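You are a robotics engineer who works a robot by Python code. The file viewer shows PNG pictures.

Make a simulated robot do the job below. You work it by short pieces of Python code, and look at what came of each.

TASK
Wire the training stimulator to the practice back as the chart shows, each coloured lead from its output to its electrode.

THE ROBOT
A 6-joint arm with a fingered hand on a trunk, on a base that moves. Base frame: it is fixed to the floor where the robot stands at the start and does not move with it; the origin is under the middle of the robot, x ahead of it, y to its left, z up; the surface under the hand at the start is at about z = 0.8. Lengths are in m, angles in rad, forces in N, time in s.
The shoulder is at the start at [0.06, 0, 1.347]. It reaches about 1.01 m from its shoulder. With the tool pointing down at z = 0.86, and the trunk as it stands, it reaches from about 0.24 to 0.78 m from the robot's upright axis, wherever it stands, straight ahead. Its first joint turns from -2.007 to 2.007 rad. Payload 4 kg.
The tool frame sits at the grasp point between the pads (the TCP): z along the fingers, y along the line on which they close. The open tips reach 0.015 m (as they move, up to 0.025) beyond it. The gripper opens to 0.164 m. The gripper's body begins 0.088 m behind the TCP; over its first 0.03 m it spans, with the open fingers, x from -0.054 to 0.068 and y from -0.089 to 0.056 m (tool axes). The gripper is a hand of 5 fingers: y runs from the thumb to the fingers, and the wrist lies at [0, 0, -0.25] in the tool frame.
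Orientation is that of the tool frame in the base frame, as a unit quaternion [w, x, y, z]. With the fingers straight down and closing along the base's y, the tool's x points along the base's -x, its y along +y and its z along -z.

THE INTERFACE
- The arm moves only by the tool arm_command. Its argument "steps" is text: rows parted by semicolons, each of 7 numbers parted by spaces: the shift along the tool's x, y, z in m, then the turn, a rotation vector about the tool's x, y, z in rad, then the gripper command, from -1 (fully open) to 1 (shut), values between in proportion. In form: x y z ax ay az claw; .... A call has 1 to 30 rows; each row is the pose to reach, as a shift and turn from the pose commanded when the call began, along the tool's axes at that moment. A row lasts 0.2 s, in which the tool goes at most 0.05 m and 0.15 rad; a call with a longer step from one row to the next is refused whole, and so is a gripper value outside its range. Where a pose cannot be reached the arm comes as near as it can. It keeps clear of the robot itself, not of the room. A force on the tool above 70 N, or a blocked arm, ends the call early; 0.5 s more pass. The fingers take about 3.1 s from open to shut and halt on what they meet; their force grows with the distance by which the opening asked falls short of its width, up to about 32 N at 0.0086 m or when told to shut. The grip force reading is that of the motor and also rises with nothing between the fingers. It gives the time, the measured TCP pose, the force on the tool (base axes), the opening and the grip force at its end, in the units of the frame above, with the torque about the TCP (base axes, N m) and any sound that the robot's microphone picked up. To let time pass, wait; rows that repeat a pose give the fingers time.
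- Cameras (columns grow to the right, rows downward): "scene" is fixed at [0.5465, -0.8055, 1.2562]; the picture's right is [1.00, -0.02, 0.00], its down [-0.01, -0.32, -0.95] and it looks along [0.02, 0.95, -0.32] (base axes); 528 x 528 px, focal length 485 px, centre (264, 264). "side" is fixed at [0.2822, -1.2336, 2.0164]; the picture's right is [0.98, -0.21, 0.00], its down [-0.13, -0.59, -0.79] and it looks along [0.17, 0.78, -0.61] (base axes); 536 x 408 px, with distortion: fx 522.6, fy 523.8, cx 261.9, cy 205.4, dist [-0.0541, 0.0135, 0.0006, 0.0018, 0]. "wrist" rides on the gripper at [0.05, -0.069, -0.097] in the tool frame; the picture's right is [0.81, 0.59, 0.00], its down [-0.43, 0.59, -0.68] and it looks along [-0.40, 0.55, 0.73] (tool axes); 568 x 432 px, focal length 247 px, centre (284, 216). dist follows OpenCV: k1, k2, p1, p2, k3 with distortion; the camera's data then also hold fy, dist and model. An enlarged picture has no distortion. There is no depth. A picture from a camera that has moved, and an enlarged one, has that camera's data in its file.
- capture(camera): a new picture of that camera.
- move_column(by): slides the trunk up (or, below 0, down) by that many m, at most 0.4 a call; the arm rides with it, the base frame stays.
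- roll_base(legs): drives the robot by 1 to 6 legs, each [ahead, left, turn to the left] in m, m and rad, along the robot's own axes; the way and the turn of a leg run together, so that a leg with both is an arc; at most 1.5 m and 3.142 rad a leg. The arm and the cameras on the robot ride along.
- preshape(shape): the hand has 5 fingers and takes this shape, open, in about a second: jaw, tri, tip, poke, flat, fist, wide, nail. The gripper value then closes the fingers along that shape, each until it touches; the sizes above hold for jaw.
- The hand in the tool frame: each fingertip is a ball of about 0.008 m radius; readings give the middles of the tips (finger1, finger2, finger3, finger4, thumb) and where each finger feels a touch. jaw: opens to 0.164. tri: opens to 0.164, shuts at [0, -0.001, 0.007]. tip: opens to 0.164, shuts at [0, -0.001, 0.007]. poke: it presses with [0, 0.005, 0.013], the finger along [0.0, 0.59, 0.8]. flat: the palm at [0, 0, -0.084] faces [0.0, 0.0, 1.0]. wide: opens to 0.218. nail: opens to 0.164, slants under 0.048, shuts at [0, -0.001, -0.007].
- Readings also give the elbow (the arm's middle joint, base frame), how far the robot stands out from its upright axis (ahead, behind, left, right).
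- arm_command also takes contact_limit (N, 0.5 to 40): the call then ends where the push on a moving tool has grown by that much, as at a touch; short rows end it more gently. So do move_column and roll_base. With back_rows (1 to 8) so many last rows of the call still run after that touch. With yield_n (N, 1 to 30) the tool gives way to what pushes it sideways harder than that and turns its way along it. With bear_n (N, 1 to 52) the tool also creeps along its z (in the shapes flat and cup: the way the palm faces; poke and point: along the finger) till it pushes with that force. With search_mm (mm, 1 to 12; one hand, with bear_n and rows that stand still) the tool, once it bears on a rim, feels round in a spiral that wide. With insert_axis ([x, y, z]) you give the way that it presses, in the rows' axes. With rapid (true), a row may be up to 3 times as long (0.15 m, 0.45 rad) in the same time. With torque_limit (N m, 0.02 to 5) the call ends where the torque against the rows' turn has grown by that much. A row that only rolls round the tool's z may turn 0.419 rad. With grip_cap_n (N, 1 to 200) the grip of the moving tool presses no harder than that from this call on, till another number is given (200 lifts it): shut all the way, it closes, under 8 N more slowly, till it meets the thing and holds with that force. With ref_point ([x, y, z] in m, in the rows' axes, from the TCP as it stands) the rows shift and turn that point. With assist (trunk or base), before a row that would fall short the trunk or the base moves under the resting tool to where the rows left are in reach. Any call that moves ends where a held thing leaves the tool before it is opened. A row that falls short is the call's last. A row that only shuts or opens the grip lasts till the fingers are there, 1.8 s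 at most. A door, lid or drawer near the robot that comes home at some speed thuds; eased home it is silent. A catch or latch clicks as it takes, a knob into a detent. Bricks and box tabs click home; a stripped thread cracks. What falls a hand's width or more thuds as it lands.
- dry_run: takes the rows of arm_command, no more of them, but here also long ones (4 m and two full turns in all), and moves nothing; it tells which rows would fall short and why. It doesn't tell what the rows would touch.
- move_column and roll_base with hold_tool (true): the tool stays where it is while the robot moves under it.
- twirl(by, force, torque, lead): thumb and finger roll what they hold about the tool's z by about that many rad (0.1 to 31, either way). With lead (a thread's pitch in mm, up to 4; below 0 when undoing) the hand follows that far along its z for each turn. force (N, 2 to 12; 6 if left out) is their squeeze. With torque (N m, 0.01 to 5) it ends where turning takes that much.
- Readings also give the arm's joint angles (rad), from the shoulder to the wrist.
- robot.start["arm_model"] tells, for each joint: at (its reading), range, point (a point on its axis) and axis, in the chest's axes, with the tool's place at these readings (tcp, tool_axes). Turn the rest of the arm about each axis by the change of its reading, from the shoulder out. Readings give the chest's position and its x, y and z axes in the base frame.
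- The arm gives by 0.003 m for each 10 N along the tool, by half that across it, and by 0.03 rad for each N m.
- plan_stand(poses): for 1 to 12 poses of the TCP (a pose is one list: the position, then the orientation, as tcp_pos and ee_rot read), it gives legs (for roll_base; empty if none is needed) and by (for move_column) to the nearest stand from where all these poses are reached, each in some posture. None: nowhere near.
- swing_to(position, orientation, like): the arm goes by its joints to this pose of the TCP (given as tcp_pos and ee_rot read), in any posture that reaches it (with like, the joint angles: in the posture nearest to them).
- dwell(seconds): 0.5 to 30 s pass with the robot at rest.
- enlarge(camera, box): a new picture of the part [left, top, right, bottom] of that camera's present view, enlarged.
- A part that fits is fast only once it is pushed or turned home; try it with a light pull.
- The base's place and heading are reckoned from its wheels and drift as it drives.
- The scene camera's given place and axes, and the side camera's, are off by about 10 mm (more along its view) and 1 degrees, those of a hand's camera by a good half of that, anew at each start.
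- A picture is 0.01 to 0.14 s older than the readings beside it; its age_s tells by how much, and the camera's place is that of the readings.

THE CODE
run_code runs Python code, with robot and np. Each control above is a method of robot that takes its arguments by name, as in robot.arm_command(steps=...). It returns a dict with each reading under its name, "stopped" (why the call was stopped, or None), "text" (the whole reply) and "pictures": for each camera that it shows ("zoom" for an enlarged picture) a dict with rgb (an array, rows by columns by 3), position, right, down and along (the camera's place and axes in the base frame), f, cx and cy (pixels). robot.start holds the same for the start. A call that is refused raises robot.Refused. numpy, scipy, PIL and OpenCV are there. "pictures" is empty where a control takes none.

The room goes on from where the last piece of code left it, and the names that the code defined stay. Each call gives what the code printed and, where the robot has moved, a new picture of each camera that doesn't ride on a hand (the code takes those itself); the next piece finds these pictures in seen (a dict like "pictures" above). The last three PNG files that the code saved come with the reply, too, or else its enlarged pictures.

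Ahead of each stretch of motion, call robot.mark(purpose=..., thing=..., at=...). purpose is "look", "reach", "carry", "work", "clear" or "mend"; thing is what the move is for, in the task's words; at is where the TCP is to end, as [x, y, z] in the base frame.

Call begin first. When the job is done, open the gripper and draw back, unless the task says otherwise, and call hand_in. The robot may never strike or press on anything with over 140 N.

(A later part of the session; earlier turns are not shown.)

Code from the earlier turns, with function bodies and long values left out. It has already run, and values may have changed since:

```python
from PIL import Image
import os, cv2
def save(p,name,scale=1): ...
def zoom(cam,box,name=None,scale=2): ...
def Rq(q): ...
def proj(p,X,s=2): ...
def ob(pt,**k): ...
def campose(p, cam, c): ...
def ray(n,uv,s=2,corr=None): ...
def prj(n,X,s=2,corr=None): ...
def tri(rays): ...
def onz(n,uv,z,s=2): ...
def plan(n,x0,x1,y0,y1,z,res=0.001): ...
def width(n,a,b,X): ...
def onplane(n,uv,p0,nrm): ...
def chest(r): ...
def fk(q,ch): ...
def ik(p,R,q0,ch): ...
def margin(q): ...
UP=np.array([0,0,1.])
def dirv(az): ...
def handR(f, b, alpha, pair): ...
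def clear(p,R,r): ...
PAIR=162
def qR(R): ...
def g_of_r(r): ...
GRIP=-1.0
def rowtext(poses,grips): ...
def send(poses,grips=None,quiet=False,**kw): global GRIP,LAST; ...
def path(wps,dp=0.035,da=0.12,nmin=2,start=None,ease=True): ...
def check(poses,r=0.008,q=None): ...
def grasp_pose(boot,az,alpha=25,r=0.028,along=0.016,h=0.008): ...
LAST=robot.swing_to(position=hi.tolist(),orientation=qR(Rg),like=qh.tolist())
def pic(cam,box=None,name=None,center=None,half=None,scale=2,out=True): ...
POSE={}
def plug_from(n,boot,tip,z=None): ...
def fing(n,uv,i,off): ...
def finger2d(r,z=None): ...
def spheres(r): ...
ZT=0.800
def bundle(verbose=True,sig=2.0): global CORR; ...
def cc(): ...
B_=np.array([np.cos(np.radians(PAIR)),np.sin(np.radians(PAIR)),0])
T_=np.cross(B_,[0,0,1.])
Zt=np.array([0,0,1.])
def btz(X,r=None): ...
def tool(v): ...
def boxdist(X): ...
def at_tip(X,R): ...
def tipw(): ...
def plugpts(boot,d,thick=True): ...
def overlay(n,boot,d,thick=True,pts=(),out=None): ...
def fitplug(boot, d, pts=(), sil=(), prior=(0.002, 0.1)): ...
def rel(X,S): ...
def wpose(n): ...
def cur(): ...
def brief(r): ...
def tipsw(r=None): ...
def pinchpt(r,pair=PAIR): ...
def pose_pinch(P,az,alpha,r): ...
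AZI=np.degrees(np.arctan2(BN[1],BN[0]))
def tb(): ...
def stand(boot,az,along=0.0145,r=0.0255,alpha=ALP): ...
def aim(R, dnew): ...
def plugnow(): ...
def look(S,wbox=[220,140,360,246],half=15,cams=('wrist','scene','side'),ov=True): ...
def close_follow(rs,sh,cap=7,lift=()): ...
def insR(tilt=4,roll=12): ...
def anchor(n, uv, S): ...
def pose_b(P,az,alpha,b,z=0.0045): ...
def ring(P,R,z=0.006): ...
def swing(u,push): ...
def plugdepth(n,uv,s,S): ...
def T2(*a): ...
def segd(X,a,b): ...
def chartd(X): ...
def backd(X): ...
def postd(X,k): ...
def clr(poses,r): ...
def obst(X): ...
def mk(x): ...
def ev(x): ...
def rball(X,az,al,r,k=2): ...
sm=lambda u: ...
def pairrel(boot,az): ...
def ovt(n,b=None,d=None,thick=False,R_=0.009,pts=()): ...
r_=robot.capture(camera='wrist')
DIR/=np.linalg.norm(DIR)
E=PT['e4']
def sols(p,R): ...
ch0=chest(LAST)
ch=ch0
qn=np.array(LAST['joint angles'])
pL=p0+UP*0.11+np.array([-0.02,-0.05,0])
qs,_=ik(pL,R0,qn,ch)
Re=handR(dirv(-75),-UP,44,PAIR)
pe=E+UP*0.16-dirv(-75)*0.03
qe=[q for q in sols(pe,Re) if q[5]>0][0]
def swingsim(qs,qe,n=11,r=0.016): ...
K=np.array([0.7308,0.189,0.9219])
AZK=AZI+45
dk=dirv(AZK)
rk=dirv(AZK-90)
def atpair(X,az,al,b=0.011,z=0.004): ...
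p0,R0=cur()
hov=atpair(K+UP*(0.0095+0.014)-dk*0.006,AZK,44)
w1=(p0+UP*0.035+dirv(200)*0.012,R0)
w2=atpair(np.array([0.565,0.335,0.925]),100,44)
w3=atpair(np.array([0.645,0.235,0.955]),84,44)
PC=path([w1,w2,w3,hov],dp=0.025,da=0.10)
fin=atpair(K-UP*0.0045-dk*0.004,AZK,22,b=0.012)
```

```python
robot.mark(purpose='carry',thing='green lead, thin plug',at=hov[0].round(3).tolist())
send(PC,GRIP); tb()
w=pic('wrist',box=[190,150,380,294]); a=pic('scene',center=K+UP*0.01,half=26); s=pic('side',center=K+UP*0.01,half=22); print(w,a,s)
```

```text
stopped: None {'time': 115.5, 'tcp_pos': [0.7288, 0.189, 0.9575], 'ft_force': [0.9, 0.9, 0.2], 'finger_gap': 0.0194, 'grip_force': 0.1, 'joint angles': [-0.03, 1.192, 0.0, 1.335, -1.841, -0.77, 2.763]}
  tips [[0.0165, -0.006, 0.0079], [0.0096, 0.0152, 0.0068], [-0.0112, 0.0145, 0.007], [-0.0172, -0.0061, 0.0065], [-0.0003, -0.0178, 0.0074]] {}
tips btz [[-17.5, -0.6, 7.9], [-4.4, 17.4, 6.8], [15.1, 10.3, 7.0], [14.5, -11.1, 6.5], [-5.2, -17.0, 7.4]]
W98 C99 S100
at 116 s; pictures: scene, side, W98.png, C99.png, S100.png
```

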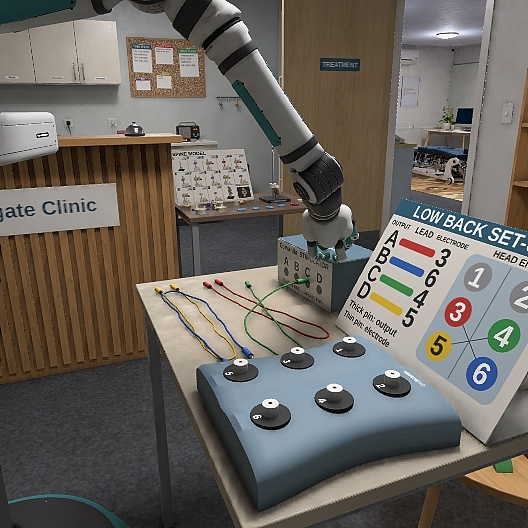

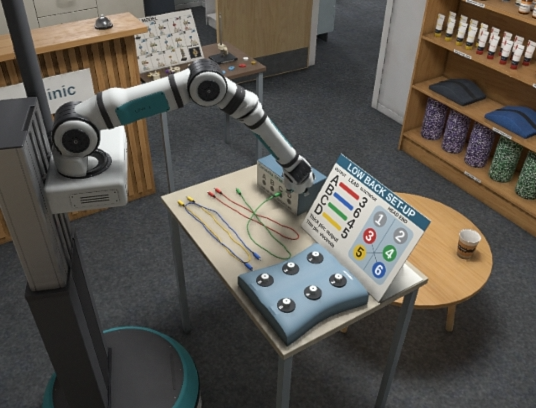

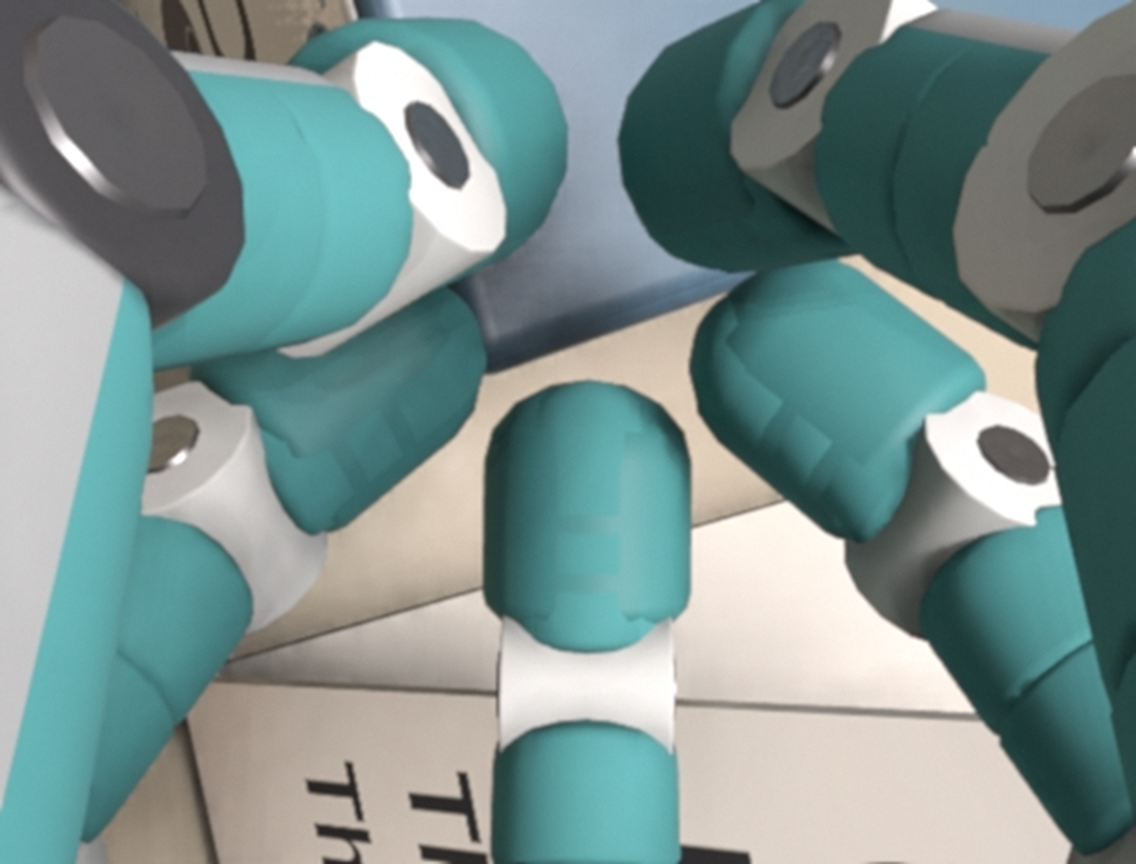

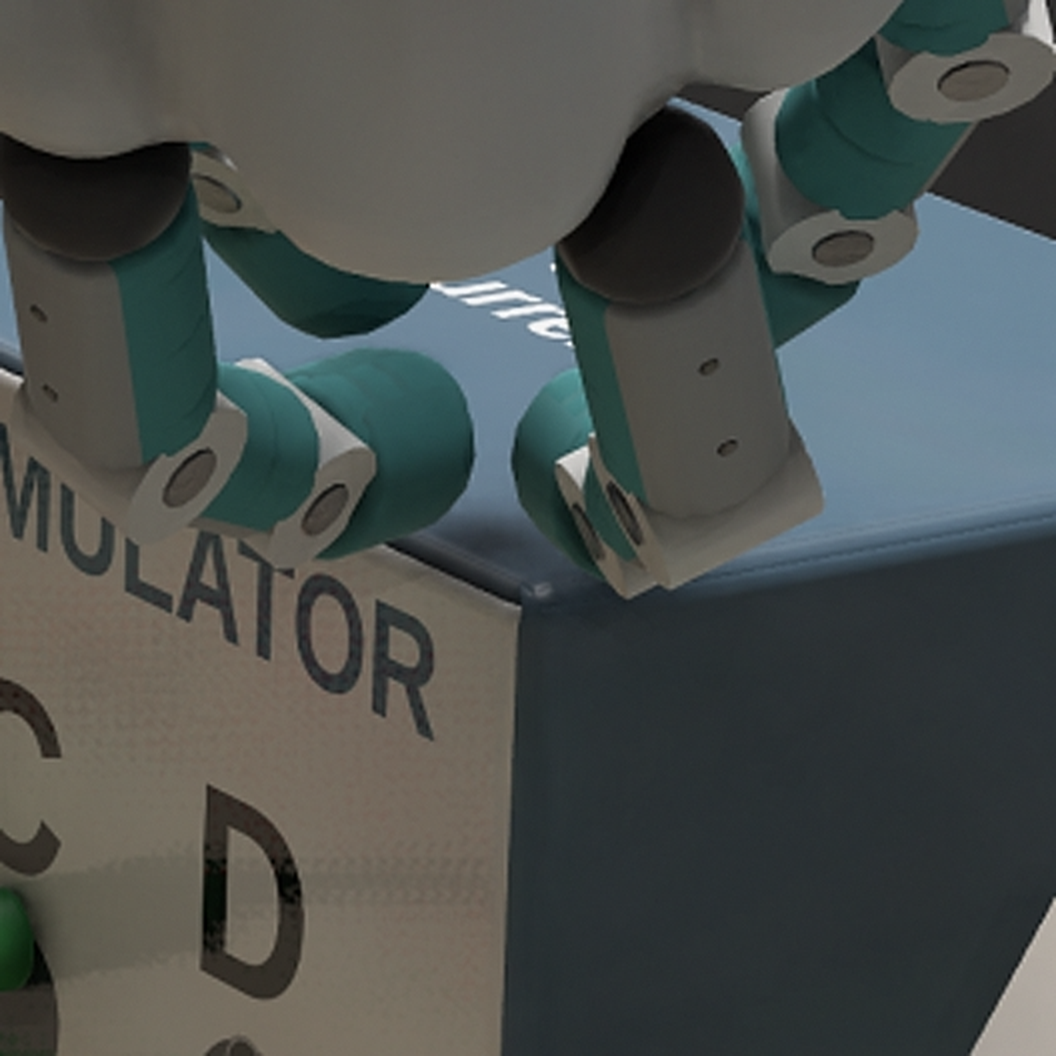

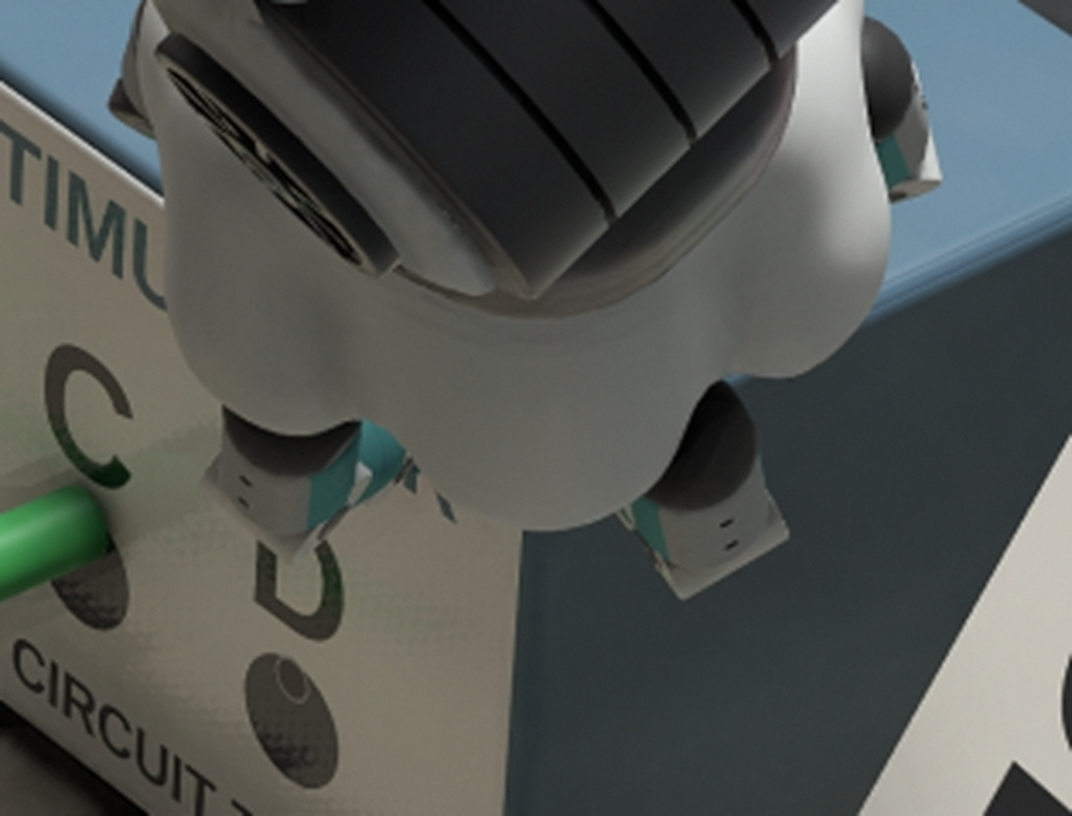

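```python
im=r_['pictures']['wrist']['rgb'][150:294,190:380]; Image.fromarray(cv2.resize(im,None,fx=5,fy=5,interpolation=cv2.INTER_CUBIC)).save('before.png')
print(r_['pictures']['wrist'].keys())
s=pic('side',center=np.array([0.55,0.36,0.81]),half=45); a=pic('scene',center=np.array([0.55,0.36,0.81]),half=45); print(s,a)
```

```text
dict_keys(['position', 'right', 'down', 'along', 'f', 'cx', 'cy', 'age_s', 'rgb'])
S101 C102
at 116 s; pictures: before.png, S101.png, C102.png
```

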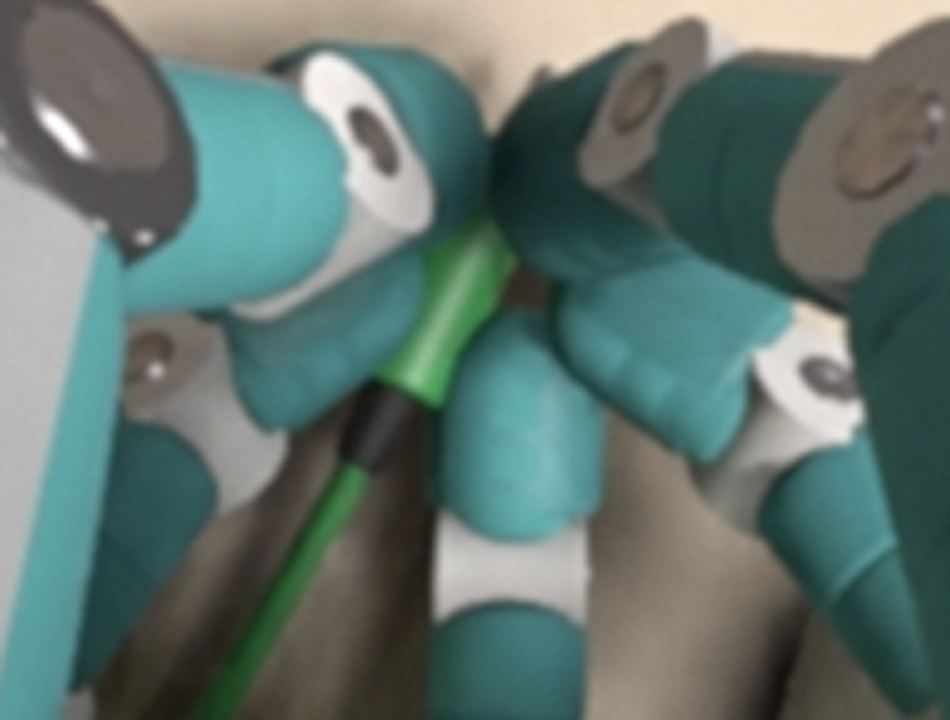

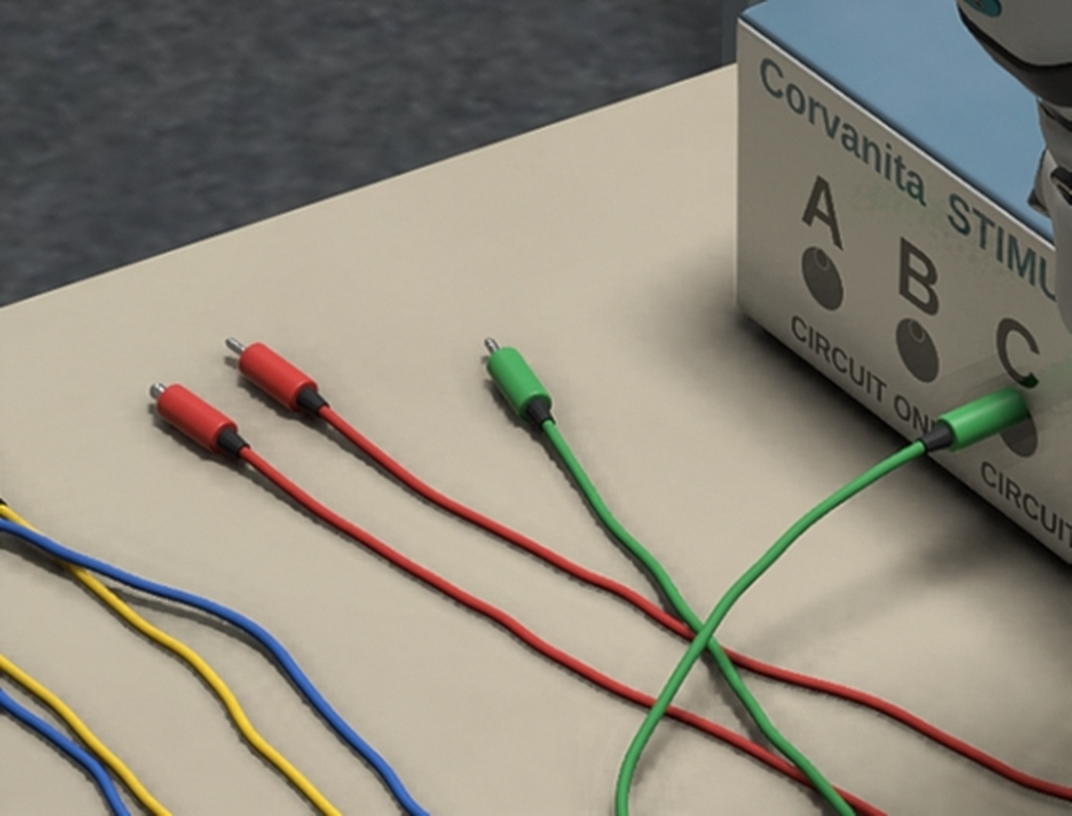

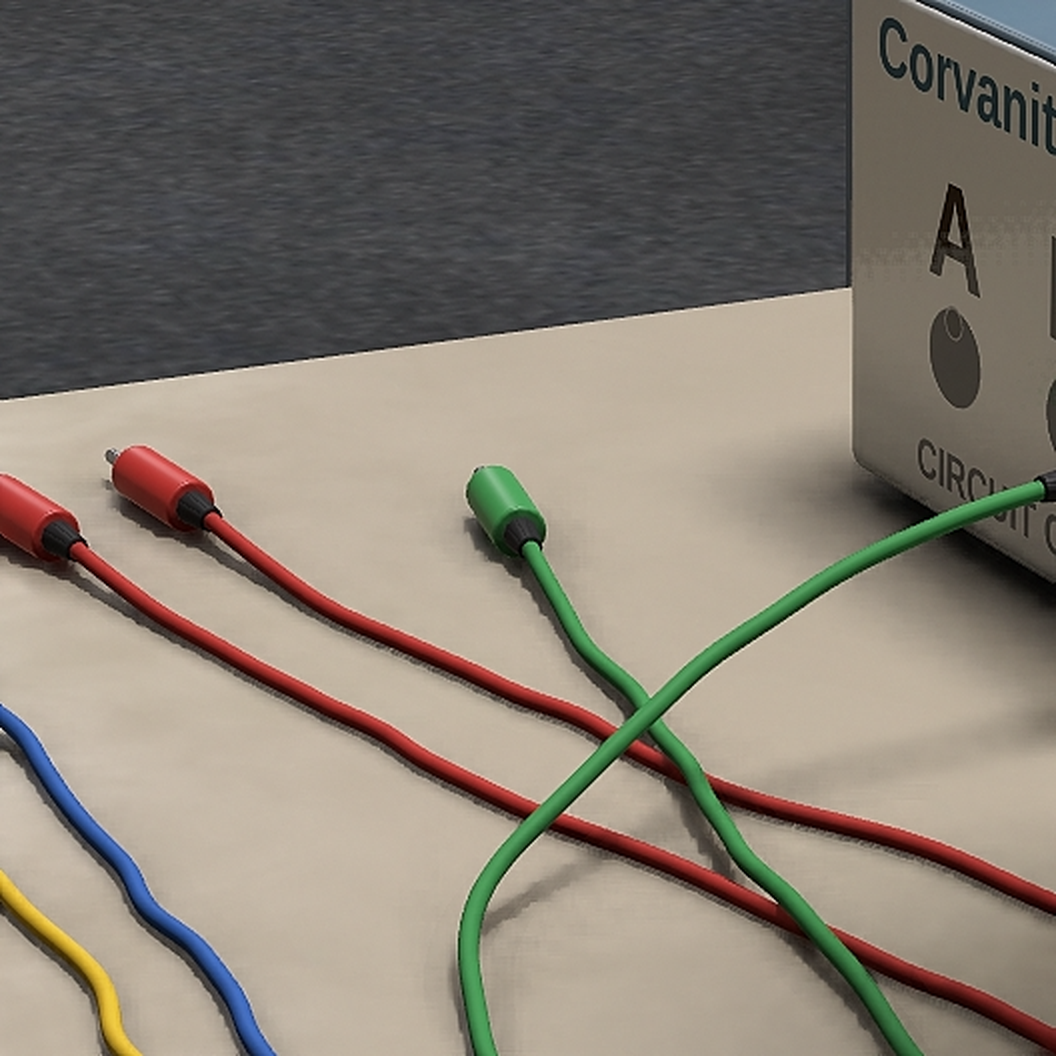

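```python
M=np.stack([B_,T_,Zt],1); seenT=set()
for k,r in POSE.items():
    if not r or r['time'] in seenT: continue
    seenT.add(r['time']); t=np.array(r['fingertips'])@M*1e3
    R=Rq(r['ee_rot']); pz=np.array(r['tcp_pos'])[2]+(np.array(r['fingertips'])[2:4]@R.T)[:,2].mean()
    tc=r.get('touch'); tcs=None if not tc else [None if x is None else (np.array(x)@M*1e3).round(1).tolist() for x in tc]
    print(k,r['time'],'gap',r['finger_gap'],'F',r['grip_force'],'f1 b %.1f'%t[0,0],'pair b %.1f t %.1f z %.1f'%(t[2:4,0].mean(),(t[2,1]-t[3,1])/2,t[2:4,2].mean()),'h %.1f'%((pz-0.8)*1e3),'Fz',r['ft_force'],tcs)
```

```text
W1 7.6 gap 0.164 F 0.1 f1 b -90.4 pair b 72.9 t 53.1 z 6.3 h 167.9 Fz [-0.4, 0.2, 0.1] None
W5 10.5 gap 0.0444 F 0.1 f1 b -26.8 pair b 22.3 t 15.4 z 4.4 h 44.7 Fz [-0.4, -0.2, 0.7] None
W11 11.8 gap 0.0425 F 0.1 f1 b -29.3 pair b 23.3 t 16.9 z 6.0 h 20.6 Fz [-0.4, 0.1, -0.5] None
W13 13.9 gap 0.0418 F 0.1 f1 b -29.3 pair b 23.6 t 16.5 z 7.0 h 8.9 Fz [-0.4, -0.1, 0.3] [None, None, None, [43.1, -26.2, -1.3], None]
W15 16.8 gap 0.0 F 15.7 f1 b -7.1 pair b 5.6 t 5.2 z 8.5 h 21.1 Fz [-0.5, 1.1, 7.4] None
W17 17.9 gap 0.0353 F 0.0 f1 b -25.7 pair b 20.5 t 15.6 z 5.4 h 16.2 Fz [0.2, -0.2, 0.0] None
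W19 19.7 gap 0.0348 F 0.0 f1 b -25.7 pair b 19.5 t 14.5 z 6.7 h 9.2 Fz [0.1, 0.5, 3.3] [None, None, [27.2, 15.0, 11.4], [27.0, -13.0, 12.4], None]
W21 21.0 gap 0.0274 F 0.1 f1 b -18.2 pair b 16.0 t 12.4 z 6.2 h 9.2 Fz [0.8, -0.2, 3.8] [None, None, [35.8, 22.9, -1.7], [21.7, -10.9, 9.8], None]
W23 23.0 gap 0.0208 F 0.0 f1 b -18.6 pair b 16.6 t 12.1 z 7.9 h 32.0 Fz [-0.3, 0.1, 0.4] [None, None, [18.2, 5.5, 9.0], [19.6, -5.5, 8.9], None]
W26 26.6 gap 0.0209 F 0.0 f1 b -18.6 pair b 15.3 t 11.2 z 5.6 h 42.3 Fz [-0.2, -0.2, -0.8] [None, None, [16.3, 5.0, 8.4], [15.7, -5.0, 8.9], None]
W32 27.7 gap 0.0207 F 0.1 f1 b -18.6 pair b 14.9 t 11.3 z 6.6 h 44.2 Fz [-0.9, 0.3, -0.2] [None, None, [16.1, 5.3, 8.4], [16.6, -5.3, 7.6], None]
W34 29.9 gap 0.0206 F 0.0 f1 b -18.6 pair b 15.0 t 10.4 z 6.6 h 43.8 Fz [-1.1, 0.2, -0.1] [None, None, [17.2, 7.0, 10.7], [16.5, -5.6, 10.0], None]
W36 32.4 gap 0.0209 F 0.0 f1 b -18.6 pair b 15.3 t 10.0 z 6.8 h 17.9 Fz [0.4, 0.1, 0.6] [None, None, [16.7, 5.5, 11.2], [16.9, -6.4, 10.6], None]
W38 34.8 gap 0.0206 F 0.1 f1 b -18.6 pair b 15.0 t 9.8 z 6.6 h 10.4 Fz [-0.2, -0.4, 7.9] [None, None, [16.2, 5.1, 8.9], [15.7, -5.7, 8.3], None]
W40 37.0 gap 0.0138 F 8.9 f1 b -11.8 pair b 9.8 t 10.3 z 6.5 h 11.0 Fz [0.8, -0.2, 3.2] [None, None, [9.3, 6.9, 8.4], [9.2, -6.2, 7.1], None]
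W42 38.9 gap 0.0356 F 0.1 f1 b -26.1 pair b 20.7 t 15.6 z 5.9 h 12.3 Fz [0.0, 0.3, 0.0] None
W44 42.6 gap 0.0161 F 30.0 f1 b -7.1 pair b 8.2 t 11.1 z 3.2 h 13.5 Fz [0.7, 0.7, 0.2] [None, None, None, [4.8, -7.6, 6.2], None]
W46 45.7 gap 0.0147 F 0.0 f1 b -8.5 pair b 10.0 t 7.7 z 2.8 h 56.3 Fz [0.3, 0.0, 0.3] None
W52 47.2 gap 0.0284 F 0.0 f1 b -22.8 pair b 17.9 t 13.0 z 6.6 h 22.2 Fz [0.1, -0.4, -0.4] None
W54 49.4 gap 0.0289 F 0.2 f1 b -22.8 pair b 17.0 t 12.8 z 6.0 h 8.7 Fz [0.7, -0.2, 3.4] [None, None, [22.3, 9.3, 10.3], [19.4, -6.1, 6.8], None]
W55 55.1 gap 0.0204 F 6.8 f1 b -10.3 pair b 9.9 t 11.2 z 4.3 h 23.8 Fz [0.4, -0.3, 0.1] [None, None, [10.1, 7.7, 6.3], [8.4, -7.6, 5.0], None]
W57 58.1 gap 0.0183 F 7.3 f1 b -10.3 pair b 9.3 t 11.3 z 4.7 h 55.9 Fz [0.3, -0.5, -0.1] [None, None, [8.4, 8.0, 6.0], [8.8, -7.3, 5.5], None]
W60 64.2 gap 0.0185 F 7.2 f1 b -10.3 pair b 9.3 t 11.0 z 4.8 h 54.8 Fz [-2.9, -0.5, 0.1] [[-32.9, -1.1, -2.4], None, [7.3, 8.2, 9.9], [8.1, -7.2, 10.7], None]
W62 70.1 gap 0.0125 F 0.0 f1 b -14.3 pair b 10.8 t 8.2 z 6.4 h 8.2 Fz [0.2, 0.1, -1.3] None
W67 72.6 gap 0.0403 F 0.0 f1 b -27.8 pair b 22.1 t 15.9 z 5.8 h 42.4 Fz [0.8, -0.4, -0.3] None
W69 74.6 gap 0.0402 F 0.1 f1 b -27.8 pair b 22.1 t 15.9 z 5.8 h 24.0 Fz [0.0, -0.2, 0.1] None
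W71 90.8 gap 0.025 F 15.7 f1 b -8.4 pair b 9.2 t 10.6 z 3.0 h 47.7 Fz [-1.4, -0.8, 0.2] [None, None, [6.8, 7.5, 1.9], [6.3, -6.5, 1.4], None]
W74 97.4 gap 0.025 F 14.8 f1 b -8.7 pair b 9.2 t 10.6 z 3.0 h 51.3 Fz [-8.1, -3.9, 0.0] [None, None, [6.0, 7.4, 1.7], [6.7, -7.9, 1.1], None]
W77 98.9 gap 0.0256 F 24.0 f1 b -7.9 pair b 9.0 t 10.7 z 2.2 h 50.3 Fz [-10.2, -5.6, 0.7] [None, None, [6.8, 8.6, 2.6], [6.3, -7.3, 2.2], None]
C79 100.0 gap 0.0255 F 24.6 f1 b -7.9 pair b 9.0 t 10.7 z 2.2 h 50.4 Fz [-3.8, -2.1, -0.2] [None, None, [7.1, 7.0, 2.2], [6.4, -7.4, 2.1], None]
C80 101.1 gap 0.025 F 23.7 f1 b -7.9 pair b 8.8 t 10.8 z 2.8 h 51.9 Fz [2.6, 1.8, 0.0] [None, None, [5.4, 8.2, 1.8], [6.5, -7.2, 2.1], None]
C85 105.3 gap 0.1087 F 0.1 f1 b -63.2 pair b 51.3 t 36.0 z 6.8 h 35.4 Fz [-0.1, -0.4, -0.6] None
W89 106.8 gap 0.1105 F 0.1 f1 b -63.8 pair b 52.1 t 36.5 z 6.5 h 10.0 Fz [-1.1, -0.1, -0.9] None
W91 109.7 gap 0.0373 F 0.1 f1 b -14.6 pair b 12.4 t 9.2 z 0.7 h 18.1 Fz [-0.1, -0.8, -0.2] None
W94 110.7 gap 0.0404 F 0.1 f1 b -28.4 pair b 22.6 t 17.0 z 7.3 h 11.5 Fz [-0.4, -0.1, -0.1] None
W96 111.7 gap 0.0236 F 5.3 f1 b -20.1 pair b 16.0 t 13.0 z 6.9 h 11.0 Fz [0.0, 0.3, -0.2] [None, None, [18.3, 5.3, 8.6], [18.4, -6.1, 8.9], None]
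W98 115.5 gap 0.0194 F 0.1 f1 b -17.5 pair b 14.8 t 10.7 z 6.8 h 142.2 Fz [0.9, 0.9, 0.2] None
at 116 s; pictures: none, as the robot has not moved
```

```python
import linecache
w=pic('wrist',box=[170,90,400,265])
print(plug_from('S101',(545,421),(489,340)), onz('C102',(531,547),0.806))
print(w,prj(w,K).round(0),prj('C99',K).round(0),prj('W98',K).round(0), cur()[0],LAST['tcp_pos'])
ovt('C99')
```

```text
(array([0.55090135, 0.35781937, 0.806     ]), np.float64(102.22641035682828), np.float64(0.049026310801186926)) [0.55142408 0.35818083 0.806     ]
W103 [471. 587.] [520. 608.] [450. 353.] [0.72961712 0.18790699 0.95791418] [0.7288, 0.189, 0.9575]
at 116 s; pictures: W103.png, C99_t.png
```

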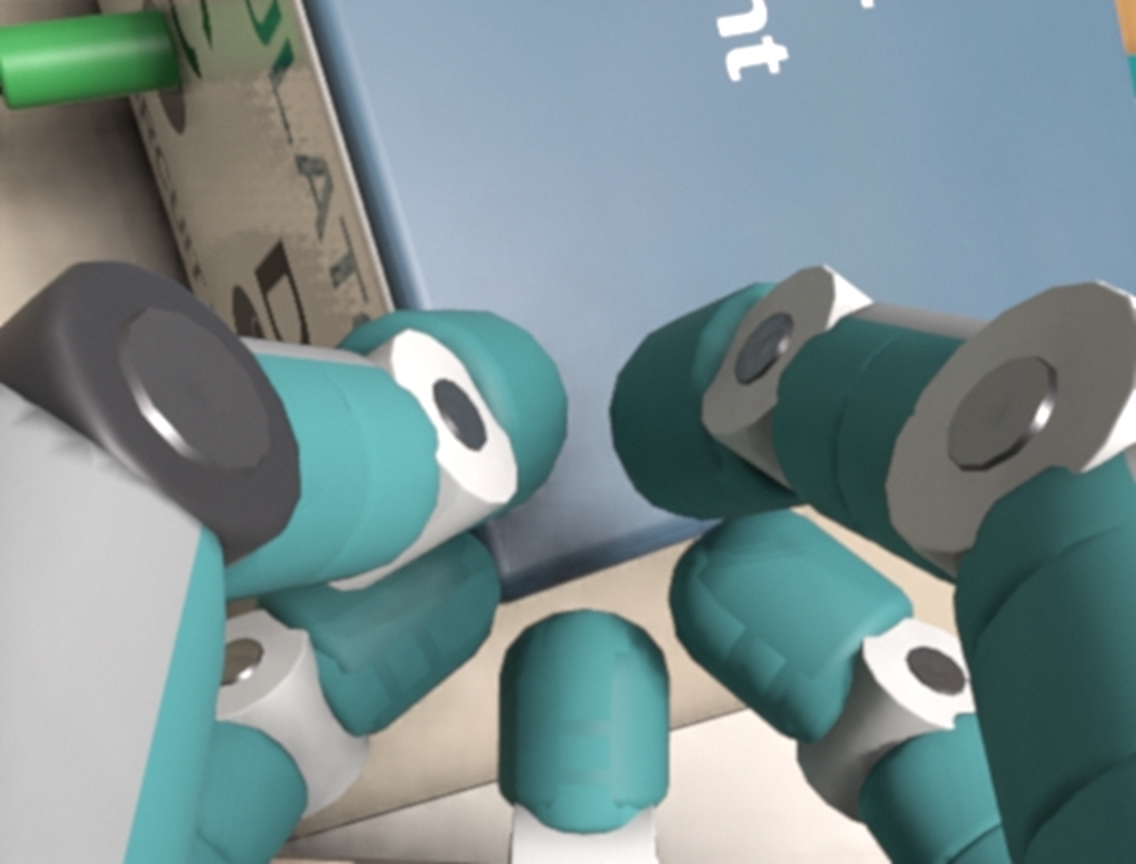

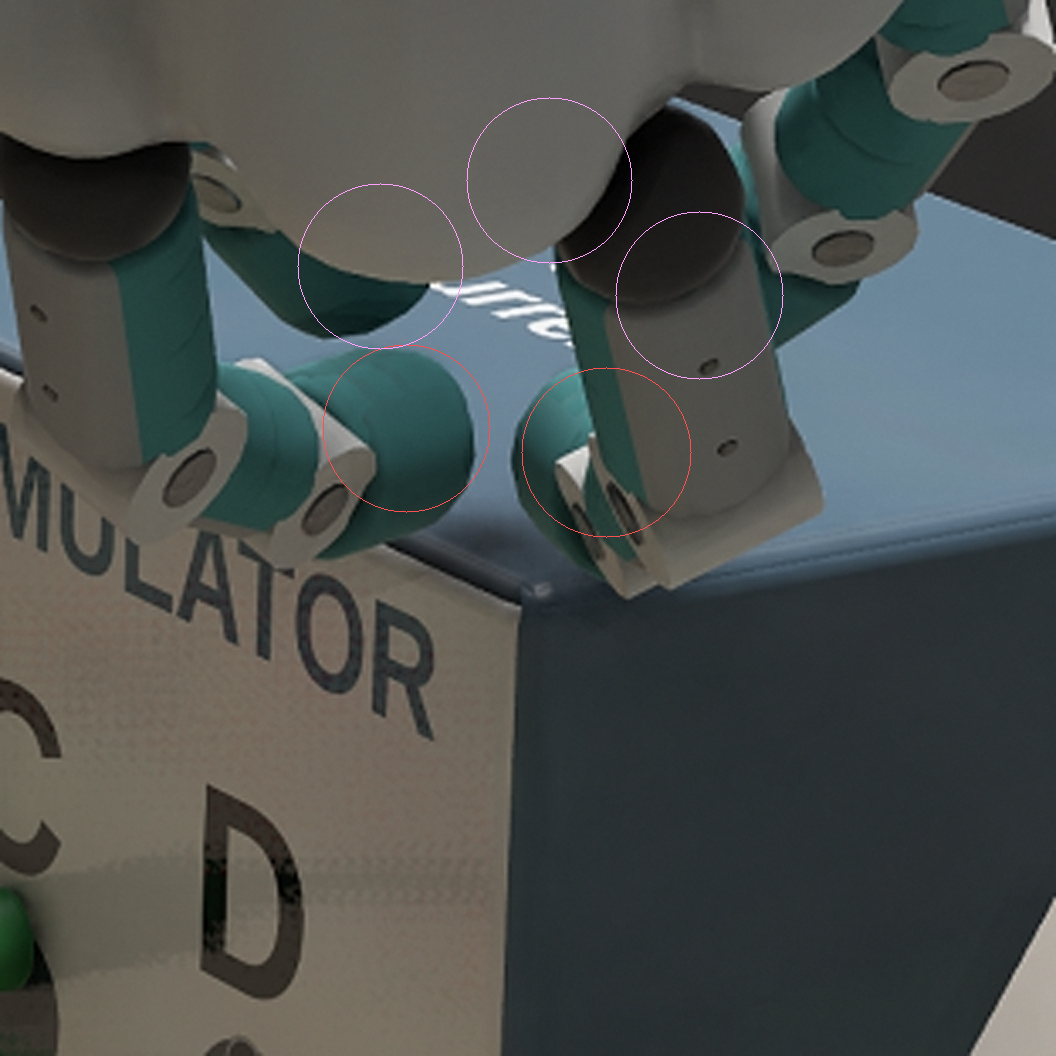

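```python
X=T2(('W103',(510,562)),('C99',(554,592))); print('bevel corner',X.round(4))
for z in (0.919,0.921,0.923):
    a0,a1=onz('W103',(300,0),z),onz('W103',(392,305),z); c0,c1=onz('W103',(500,602),z),onz('W103',(710,530),z)
    A=np.stack([(a1-a0)[:2],-(c1-c0)[:2]],1); s=np.linalg.solve(A,(c0-a0)[:2]); Kc=a0+(a1-a0)*s[0]
    print(z,Kc.round(4),'az',np.degrees(np.arctan2(*(a0-a1)[1::-1])).round(1),np.degrees(np.arctan2(*(c1-c0)[1::-1])).round(1),prj('C99',Kc).round(0),(Kc-K)@dk,(Kc-K)@rk)
```

```text
bevel corner [0.7354 0.193  0.9225]
0.919 [0.734  0.1865 0.919 ] az 115.6 25.1 [553. 640.] -0.001278909045033004 0.0038711124768904333
0.921 [0.7333 0.1865 0.921 ] az 115.6 25.1 [546. 623.] -0.0015798567209731368 0.003161233573795723
0.923 [0.7325 0.1864 0.923 ] az 115.6 25.1 [540. 605.] -0.001880804396913144 0.002451354670701204
at 116 s; pictures: none, as the robot has not moved
```

```python
K=np.array([0.7325,0.1865,0.923])
boot=np.array([0.5512,0.3580,0.806]); az=102
RP=0.0228
st=stand(boot,az,along=0.0165,r=RP,alpha=44); hv=(st[0]+UP*0.013,st[1])
w3=atpair(np.array([0.650,0.230,0.955]),82,44); w2=atpair(np.array([0.565,0.325,0.895]),98,44)
P=path([w3,w2,hv],dp=0.032,da=0.12); check(P,RP); clr(P,RP); clr([st],RP)
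robot.mark(purpose='mend',thing='green lead, thin plug',at=st[0].round(3).tolist())
send(P,g_of_r(RP))
w=pic('wrist',box=[190,150,380,294]); print(w,tipsw()[2:4].round(4))
```

```text
rows 11 joint margin 0.26 max step 0.07 err 0.0000 box 0.0139 table 0.0141 [-0.38  1.41  0.    1.29 -1.83 -0.82  2.49]
{'box': (np.float64(13.9), 0), 'table': (np.float64(14.1), 10)}
{'box': (np.float64(24.2), 0), 'table': (np.float64(1.1), 0)}
stopped: None {'time': 118.1, 'tcp_pos': [0.5453, 0.3843, 0.8391], 'ft_force': [-0.1, -0.2, -0.6], 'finger_gap': 0.0277, 'grip_force': 0.1, 'joint angles': [-0.377, 1.407, 0.0, 1.302, -1.819, -0.82, 2.484]}
  tips [[0.021, -0.007, 0.0073], [0.0129, 0.0182, 0.0069], [-0.0126, 0.0187, 0.0066], [-0.0212, -0.0073, 0.0072], [0.0005, -0.0221, 0.0076]] {}
W104 [[0.5598 0.3781 0.822 ]
 [0.5329 0.3728 0.8215]]
at 118 s; pictures: scene, side, W104.png
```

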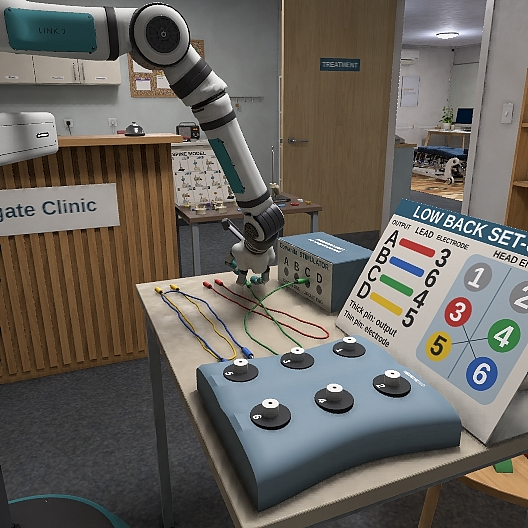

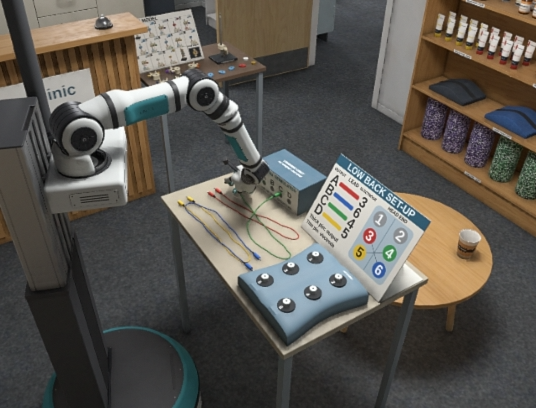

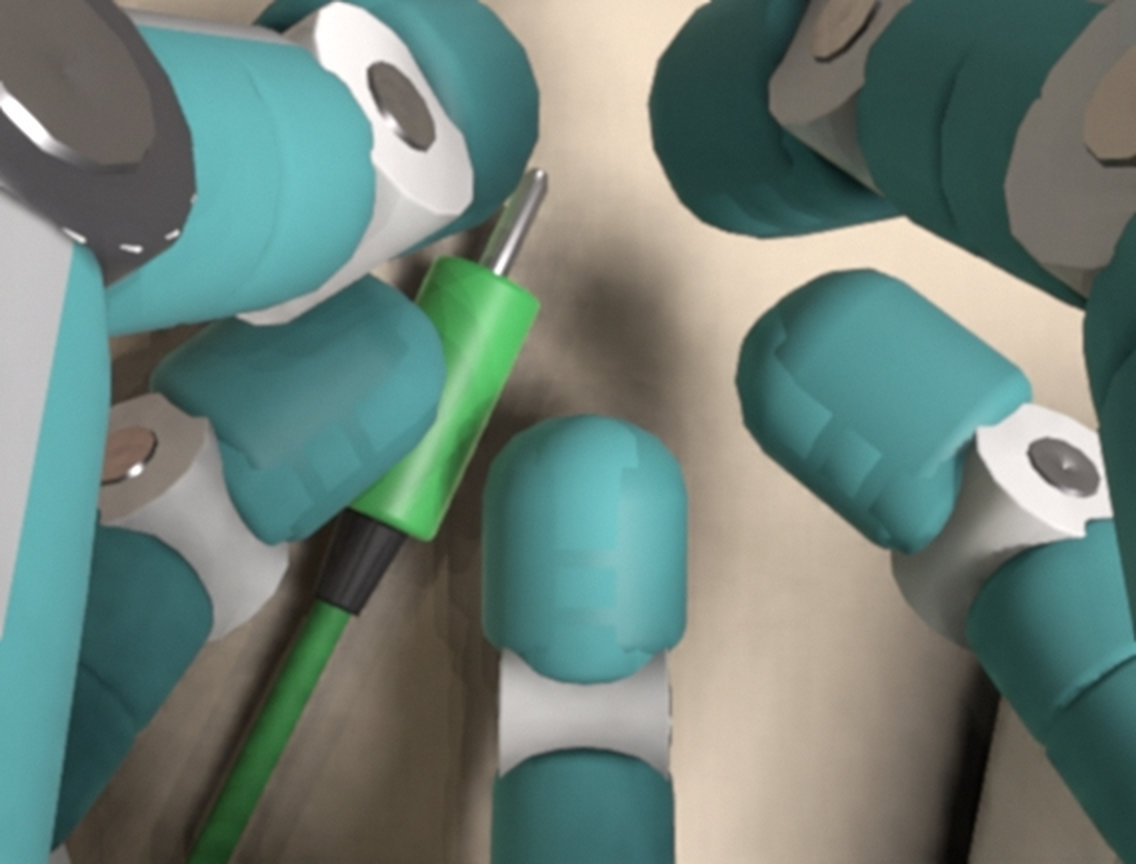

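```python
boot,az,L=plug_from('W104',(338,606),(539,170)); print(boot,az,L); pairrel(boot,az)
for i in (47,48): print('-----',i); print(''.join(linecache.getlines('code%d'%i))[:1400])
```

```text
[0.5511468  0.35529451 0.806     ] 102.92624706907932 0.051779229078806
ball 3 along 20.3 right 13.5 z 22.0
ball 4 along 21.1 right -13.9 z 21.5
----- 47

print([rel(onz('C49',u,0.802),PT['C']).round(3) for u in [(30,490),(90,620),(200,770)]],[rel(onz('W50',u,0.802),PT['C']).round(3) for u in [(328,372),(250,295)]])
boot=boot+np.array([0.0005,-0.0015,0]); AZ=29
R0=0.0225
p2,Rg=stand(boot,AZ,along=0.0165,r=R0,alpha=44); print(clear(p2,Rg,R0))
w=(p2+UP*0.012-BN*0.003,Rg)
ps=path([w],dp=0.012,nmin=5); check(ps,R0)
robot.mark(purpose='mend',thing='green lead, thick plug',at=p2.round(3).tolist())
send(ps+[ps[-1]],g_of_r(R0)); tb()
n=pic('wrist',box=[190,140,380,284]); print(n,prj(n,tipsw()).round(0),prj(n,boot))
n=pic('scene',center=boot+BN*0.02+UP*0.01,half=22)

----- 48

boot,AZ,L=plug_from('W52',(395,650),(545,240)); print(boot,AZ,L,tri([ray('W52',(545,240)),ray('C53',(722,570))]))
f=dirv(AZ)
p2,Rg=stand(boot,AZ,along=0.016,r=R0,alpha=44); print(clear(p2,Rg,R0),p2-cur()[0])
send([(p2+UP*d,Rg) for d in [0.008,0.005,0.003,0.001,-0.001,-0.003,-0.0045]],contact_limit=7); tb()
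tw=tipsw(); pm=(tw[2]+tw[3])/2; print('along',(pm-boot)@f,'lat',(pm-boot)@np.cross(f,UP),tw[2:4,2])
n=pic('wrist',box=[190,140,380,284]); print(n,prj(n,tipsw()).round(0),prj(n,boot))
at 118 s; pictures: none, as the robot has not moved
```

```python
def pickup(boot,az,along=0.0165,alpha=44):
    p2,Rg=stand(boot,az,along=along,r=0.0225,alpha=alpha)
    send([(p2+UP*d,Rg) for d in [0.008,0.004,0.001,-0.001,-0.003,-0.0045]],contact_limit=7); tb(); pairrel(boot,az)
    h=tipsw()[2:4,2].mean()-ZT
    if h>0.0102: print('too high',h); return False
    close_follow([0.0225,0.019,0.016,0.0138,0.0138,0.0138],[0.001,0.003,0.005,0.0065,0.0068,0.0068],lift=[0.003,0.008,0.013]); return True
pickup(boot,az)
w=pic('wrist',box=[190,150,380,294]); a=pic('scene',center=boot+dirv(az)*0.015+UP*0.02,half=24); print(w,a)
```

```text
stopped: None {'time': 119.8, 'tcp_pos': [0.5483, 0.3793, 0.825], 'ft_force': [-0.1, -1.8, 6.4], 'finger_gap': 0.028, 'grip_force': 0.1, 'joint angles': [-0.367, 1.456, 0.0, 1.248, -1.836, -0.831, 2.473]}
  tips [[0.021, -0.007, 0.0073], [0.0129, 0.0182, 0.0069], [-0.0109, 0.017, 0.0057], [-0.0189, -0.0078, 0.0055], [0.0005, -0.0221, 0.0076]] {'touch': [None, None, [-0.0182, 0.0171, 0.0102], [-0.0406, -0.0112, -0.0023], None]}
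tips btz [[-22.1, -0.2, 7.3], [-6.6, 21.3, 6.9], [15.6, 12.8, 5.7], [15.6, -13.3, 5.5], [-7.3, -20.9, 7.6]]
touch btz [None, None, [22.6, 10.6, 10.2], [35.2, -23.2, -2.3], None]
ball 3 along 17.2 right 15.7 z 9.3
ball 4 along 17.1 right -10.3 z 9.2
stopped: None {'time': 122.2, 'tcp_pos': [0.5485, 0.3745, 0.83], 'ft_force': [-0.1, -0.3, -0.8], 'finger_gap': 0.021, 'grip_force': 7.1, 'joint angles': [-0.36, 1.436, 0.0, 1.271, -1.836, -0.834, 2.464]}
  tips [[0.0094, -0.0034, 0.0026], [0.007, 0.0089, 0.0023], [-0.0054, 0.0139, 0.0036], [-0.0126, -0.0085, 0.0038], [0.0005, -0.0128, 0.0039]] {'touch': [None, None, [-0.0054, 0.0103, 0.0056], [-0.0103, -0.0045, 0.0048], None]}
tips btz [[-10.0, -0.3, 2.6], [-3.9, 10.6, 2.3], [9.4, 11.6, 3.6], [9.4, -12.0, 3.8], [-4.4, -12.0, 3.9]]
touch btz [None, None, [8.3, 8.1, 5.6], [8.4, -7.5, 4.8], None]
0.0235 [[0.5602 0.374  0.821 ]
 [0.5373 0.3689 0.8207]]
W105 C106
at 124 s; pictures: scene, side, W105.png, C106.png
```

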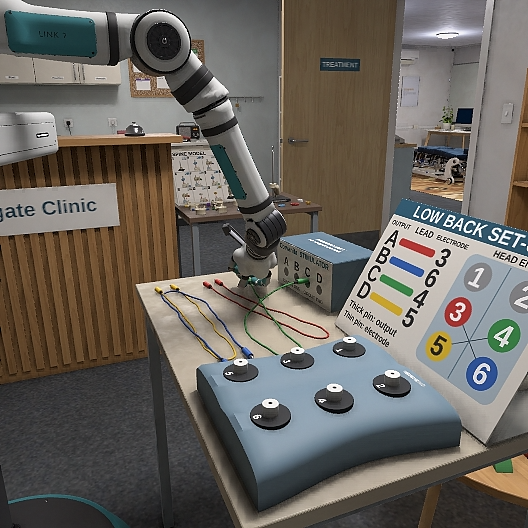

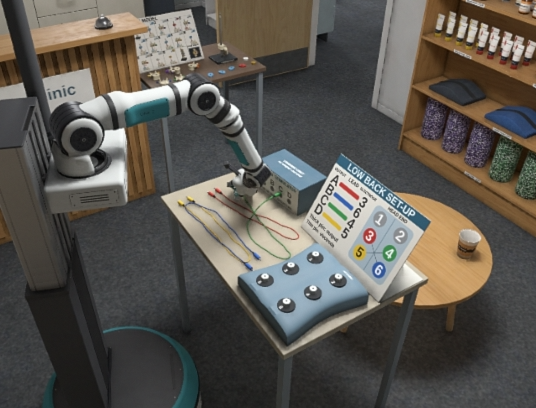

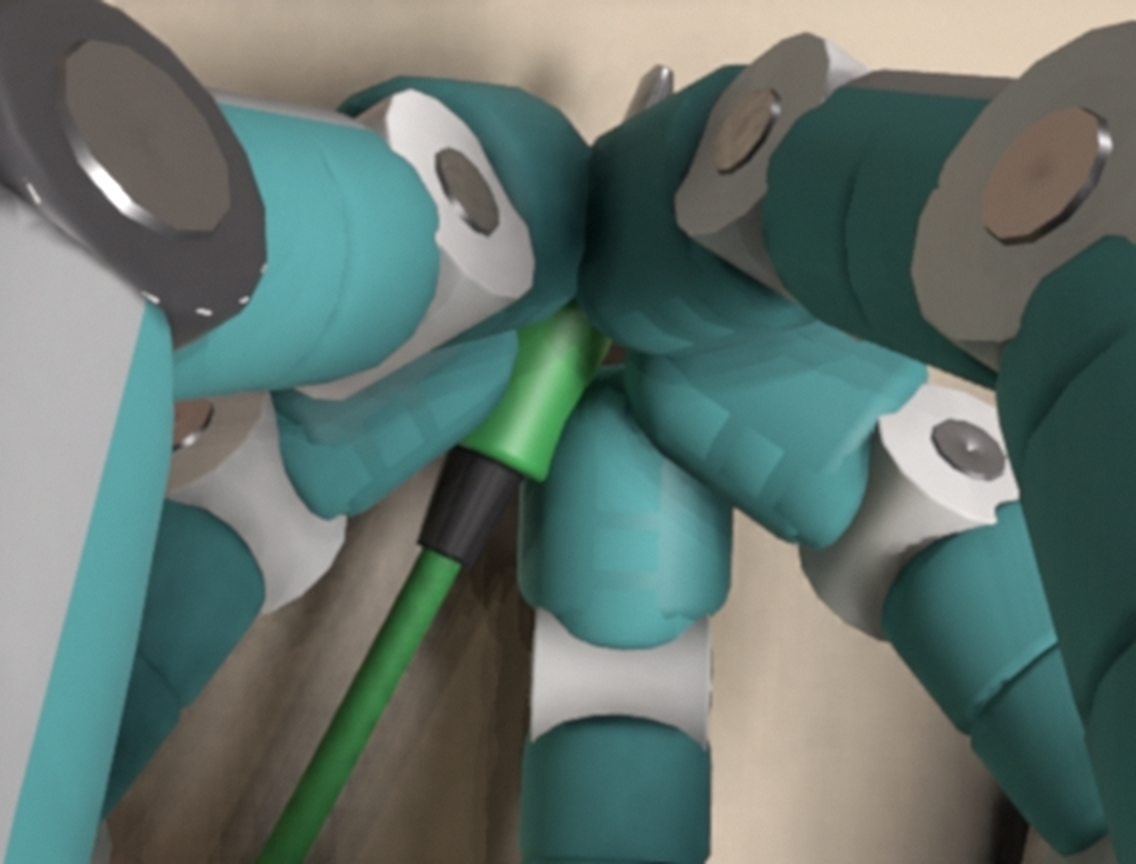

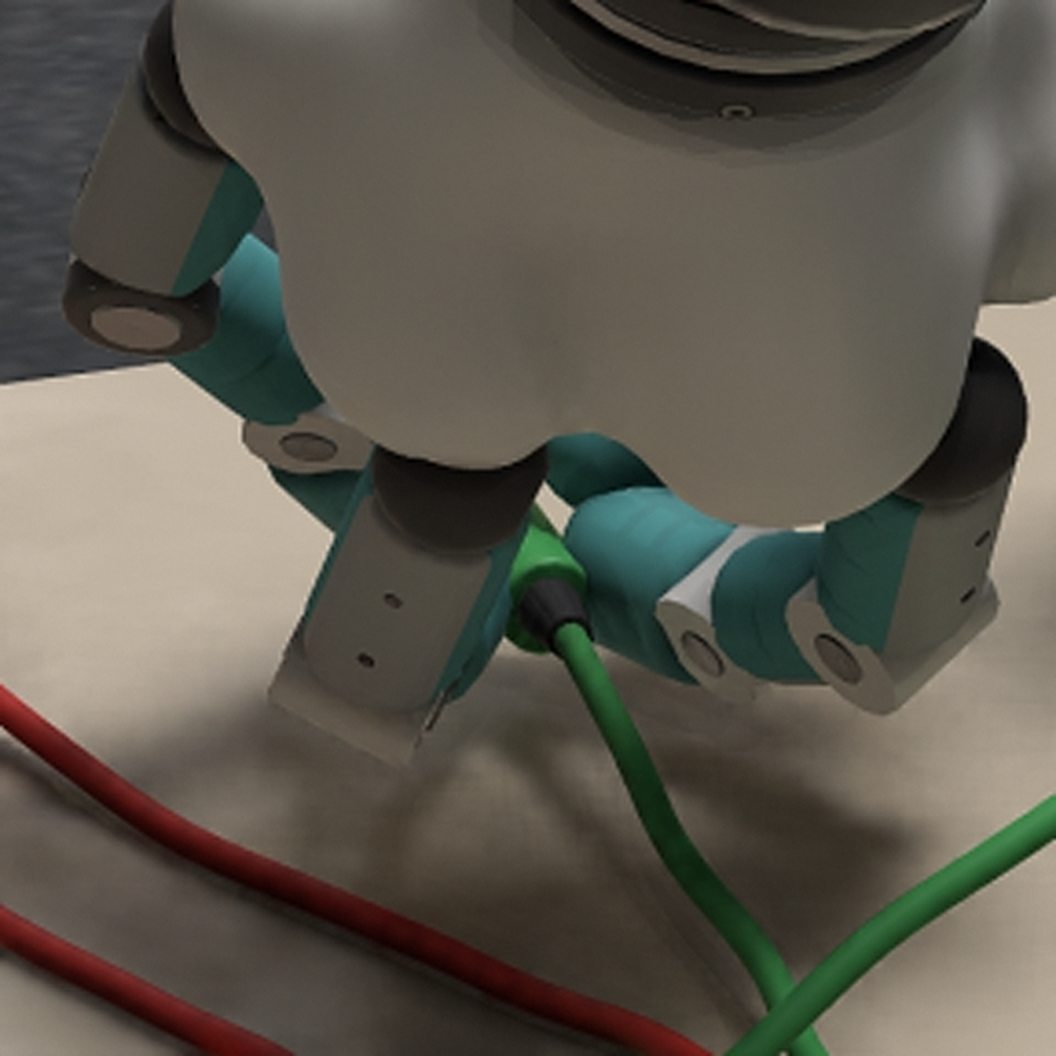

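```python
w=pic('wrist',box=[190,150,380,294])
X=T2(('W105',(440,557)),('C106',(572,638)))
b_,d_=fitplug(X,dirv(az),pts=[('W105',(440,557),0),('C106',(572,638),0),('W105',(662,67),0.0515),('W105',(490,460),0.010)],prior=(0.01,0.3)); print(b_,d_)
print('boot btz',btz(b_).round(4),'tip',btz(b_+d_*0.0515).round(4),'pinch',btz(b_+d_*0.017).round(4)); print(w)
```

```text
res [ 0.5  0.4  0.3  0.2  0.   0.1  0.2  0.   0.1 -1.  -0.5 -0.5 -0.1 -0.
  0.1 -0.1 -0.2]
[0.55349906 0.3565859  0.81652634] [-0.26077711  0.96384224  0.05480359]
boot btz [ 0.0233  0.0011 -0.0045] tip [-0.0144 -0.001   0.0306] pinch [0.0109 0.0004 0.0071]
W107
at 126 s; pictures: W107.png
```

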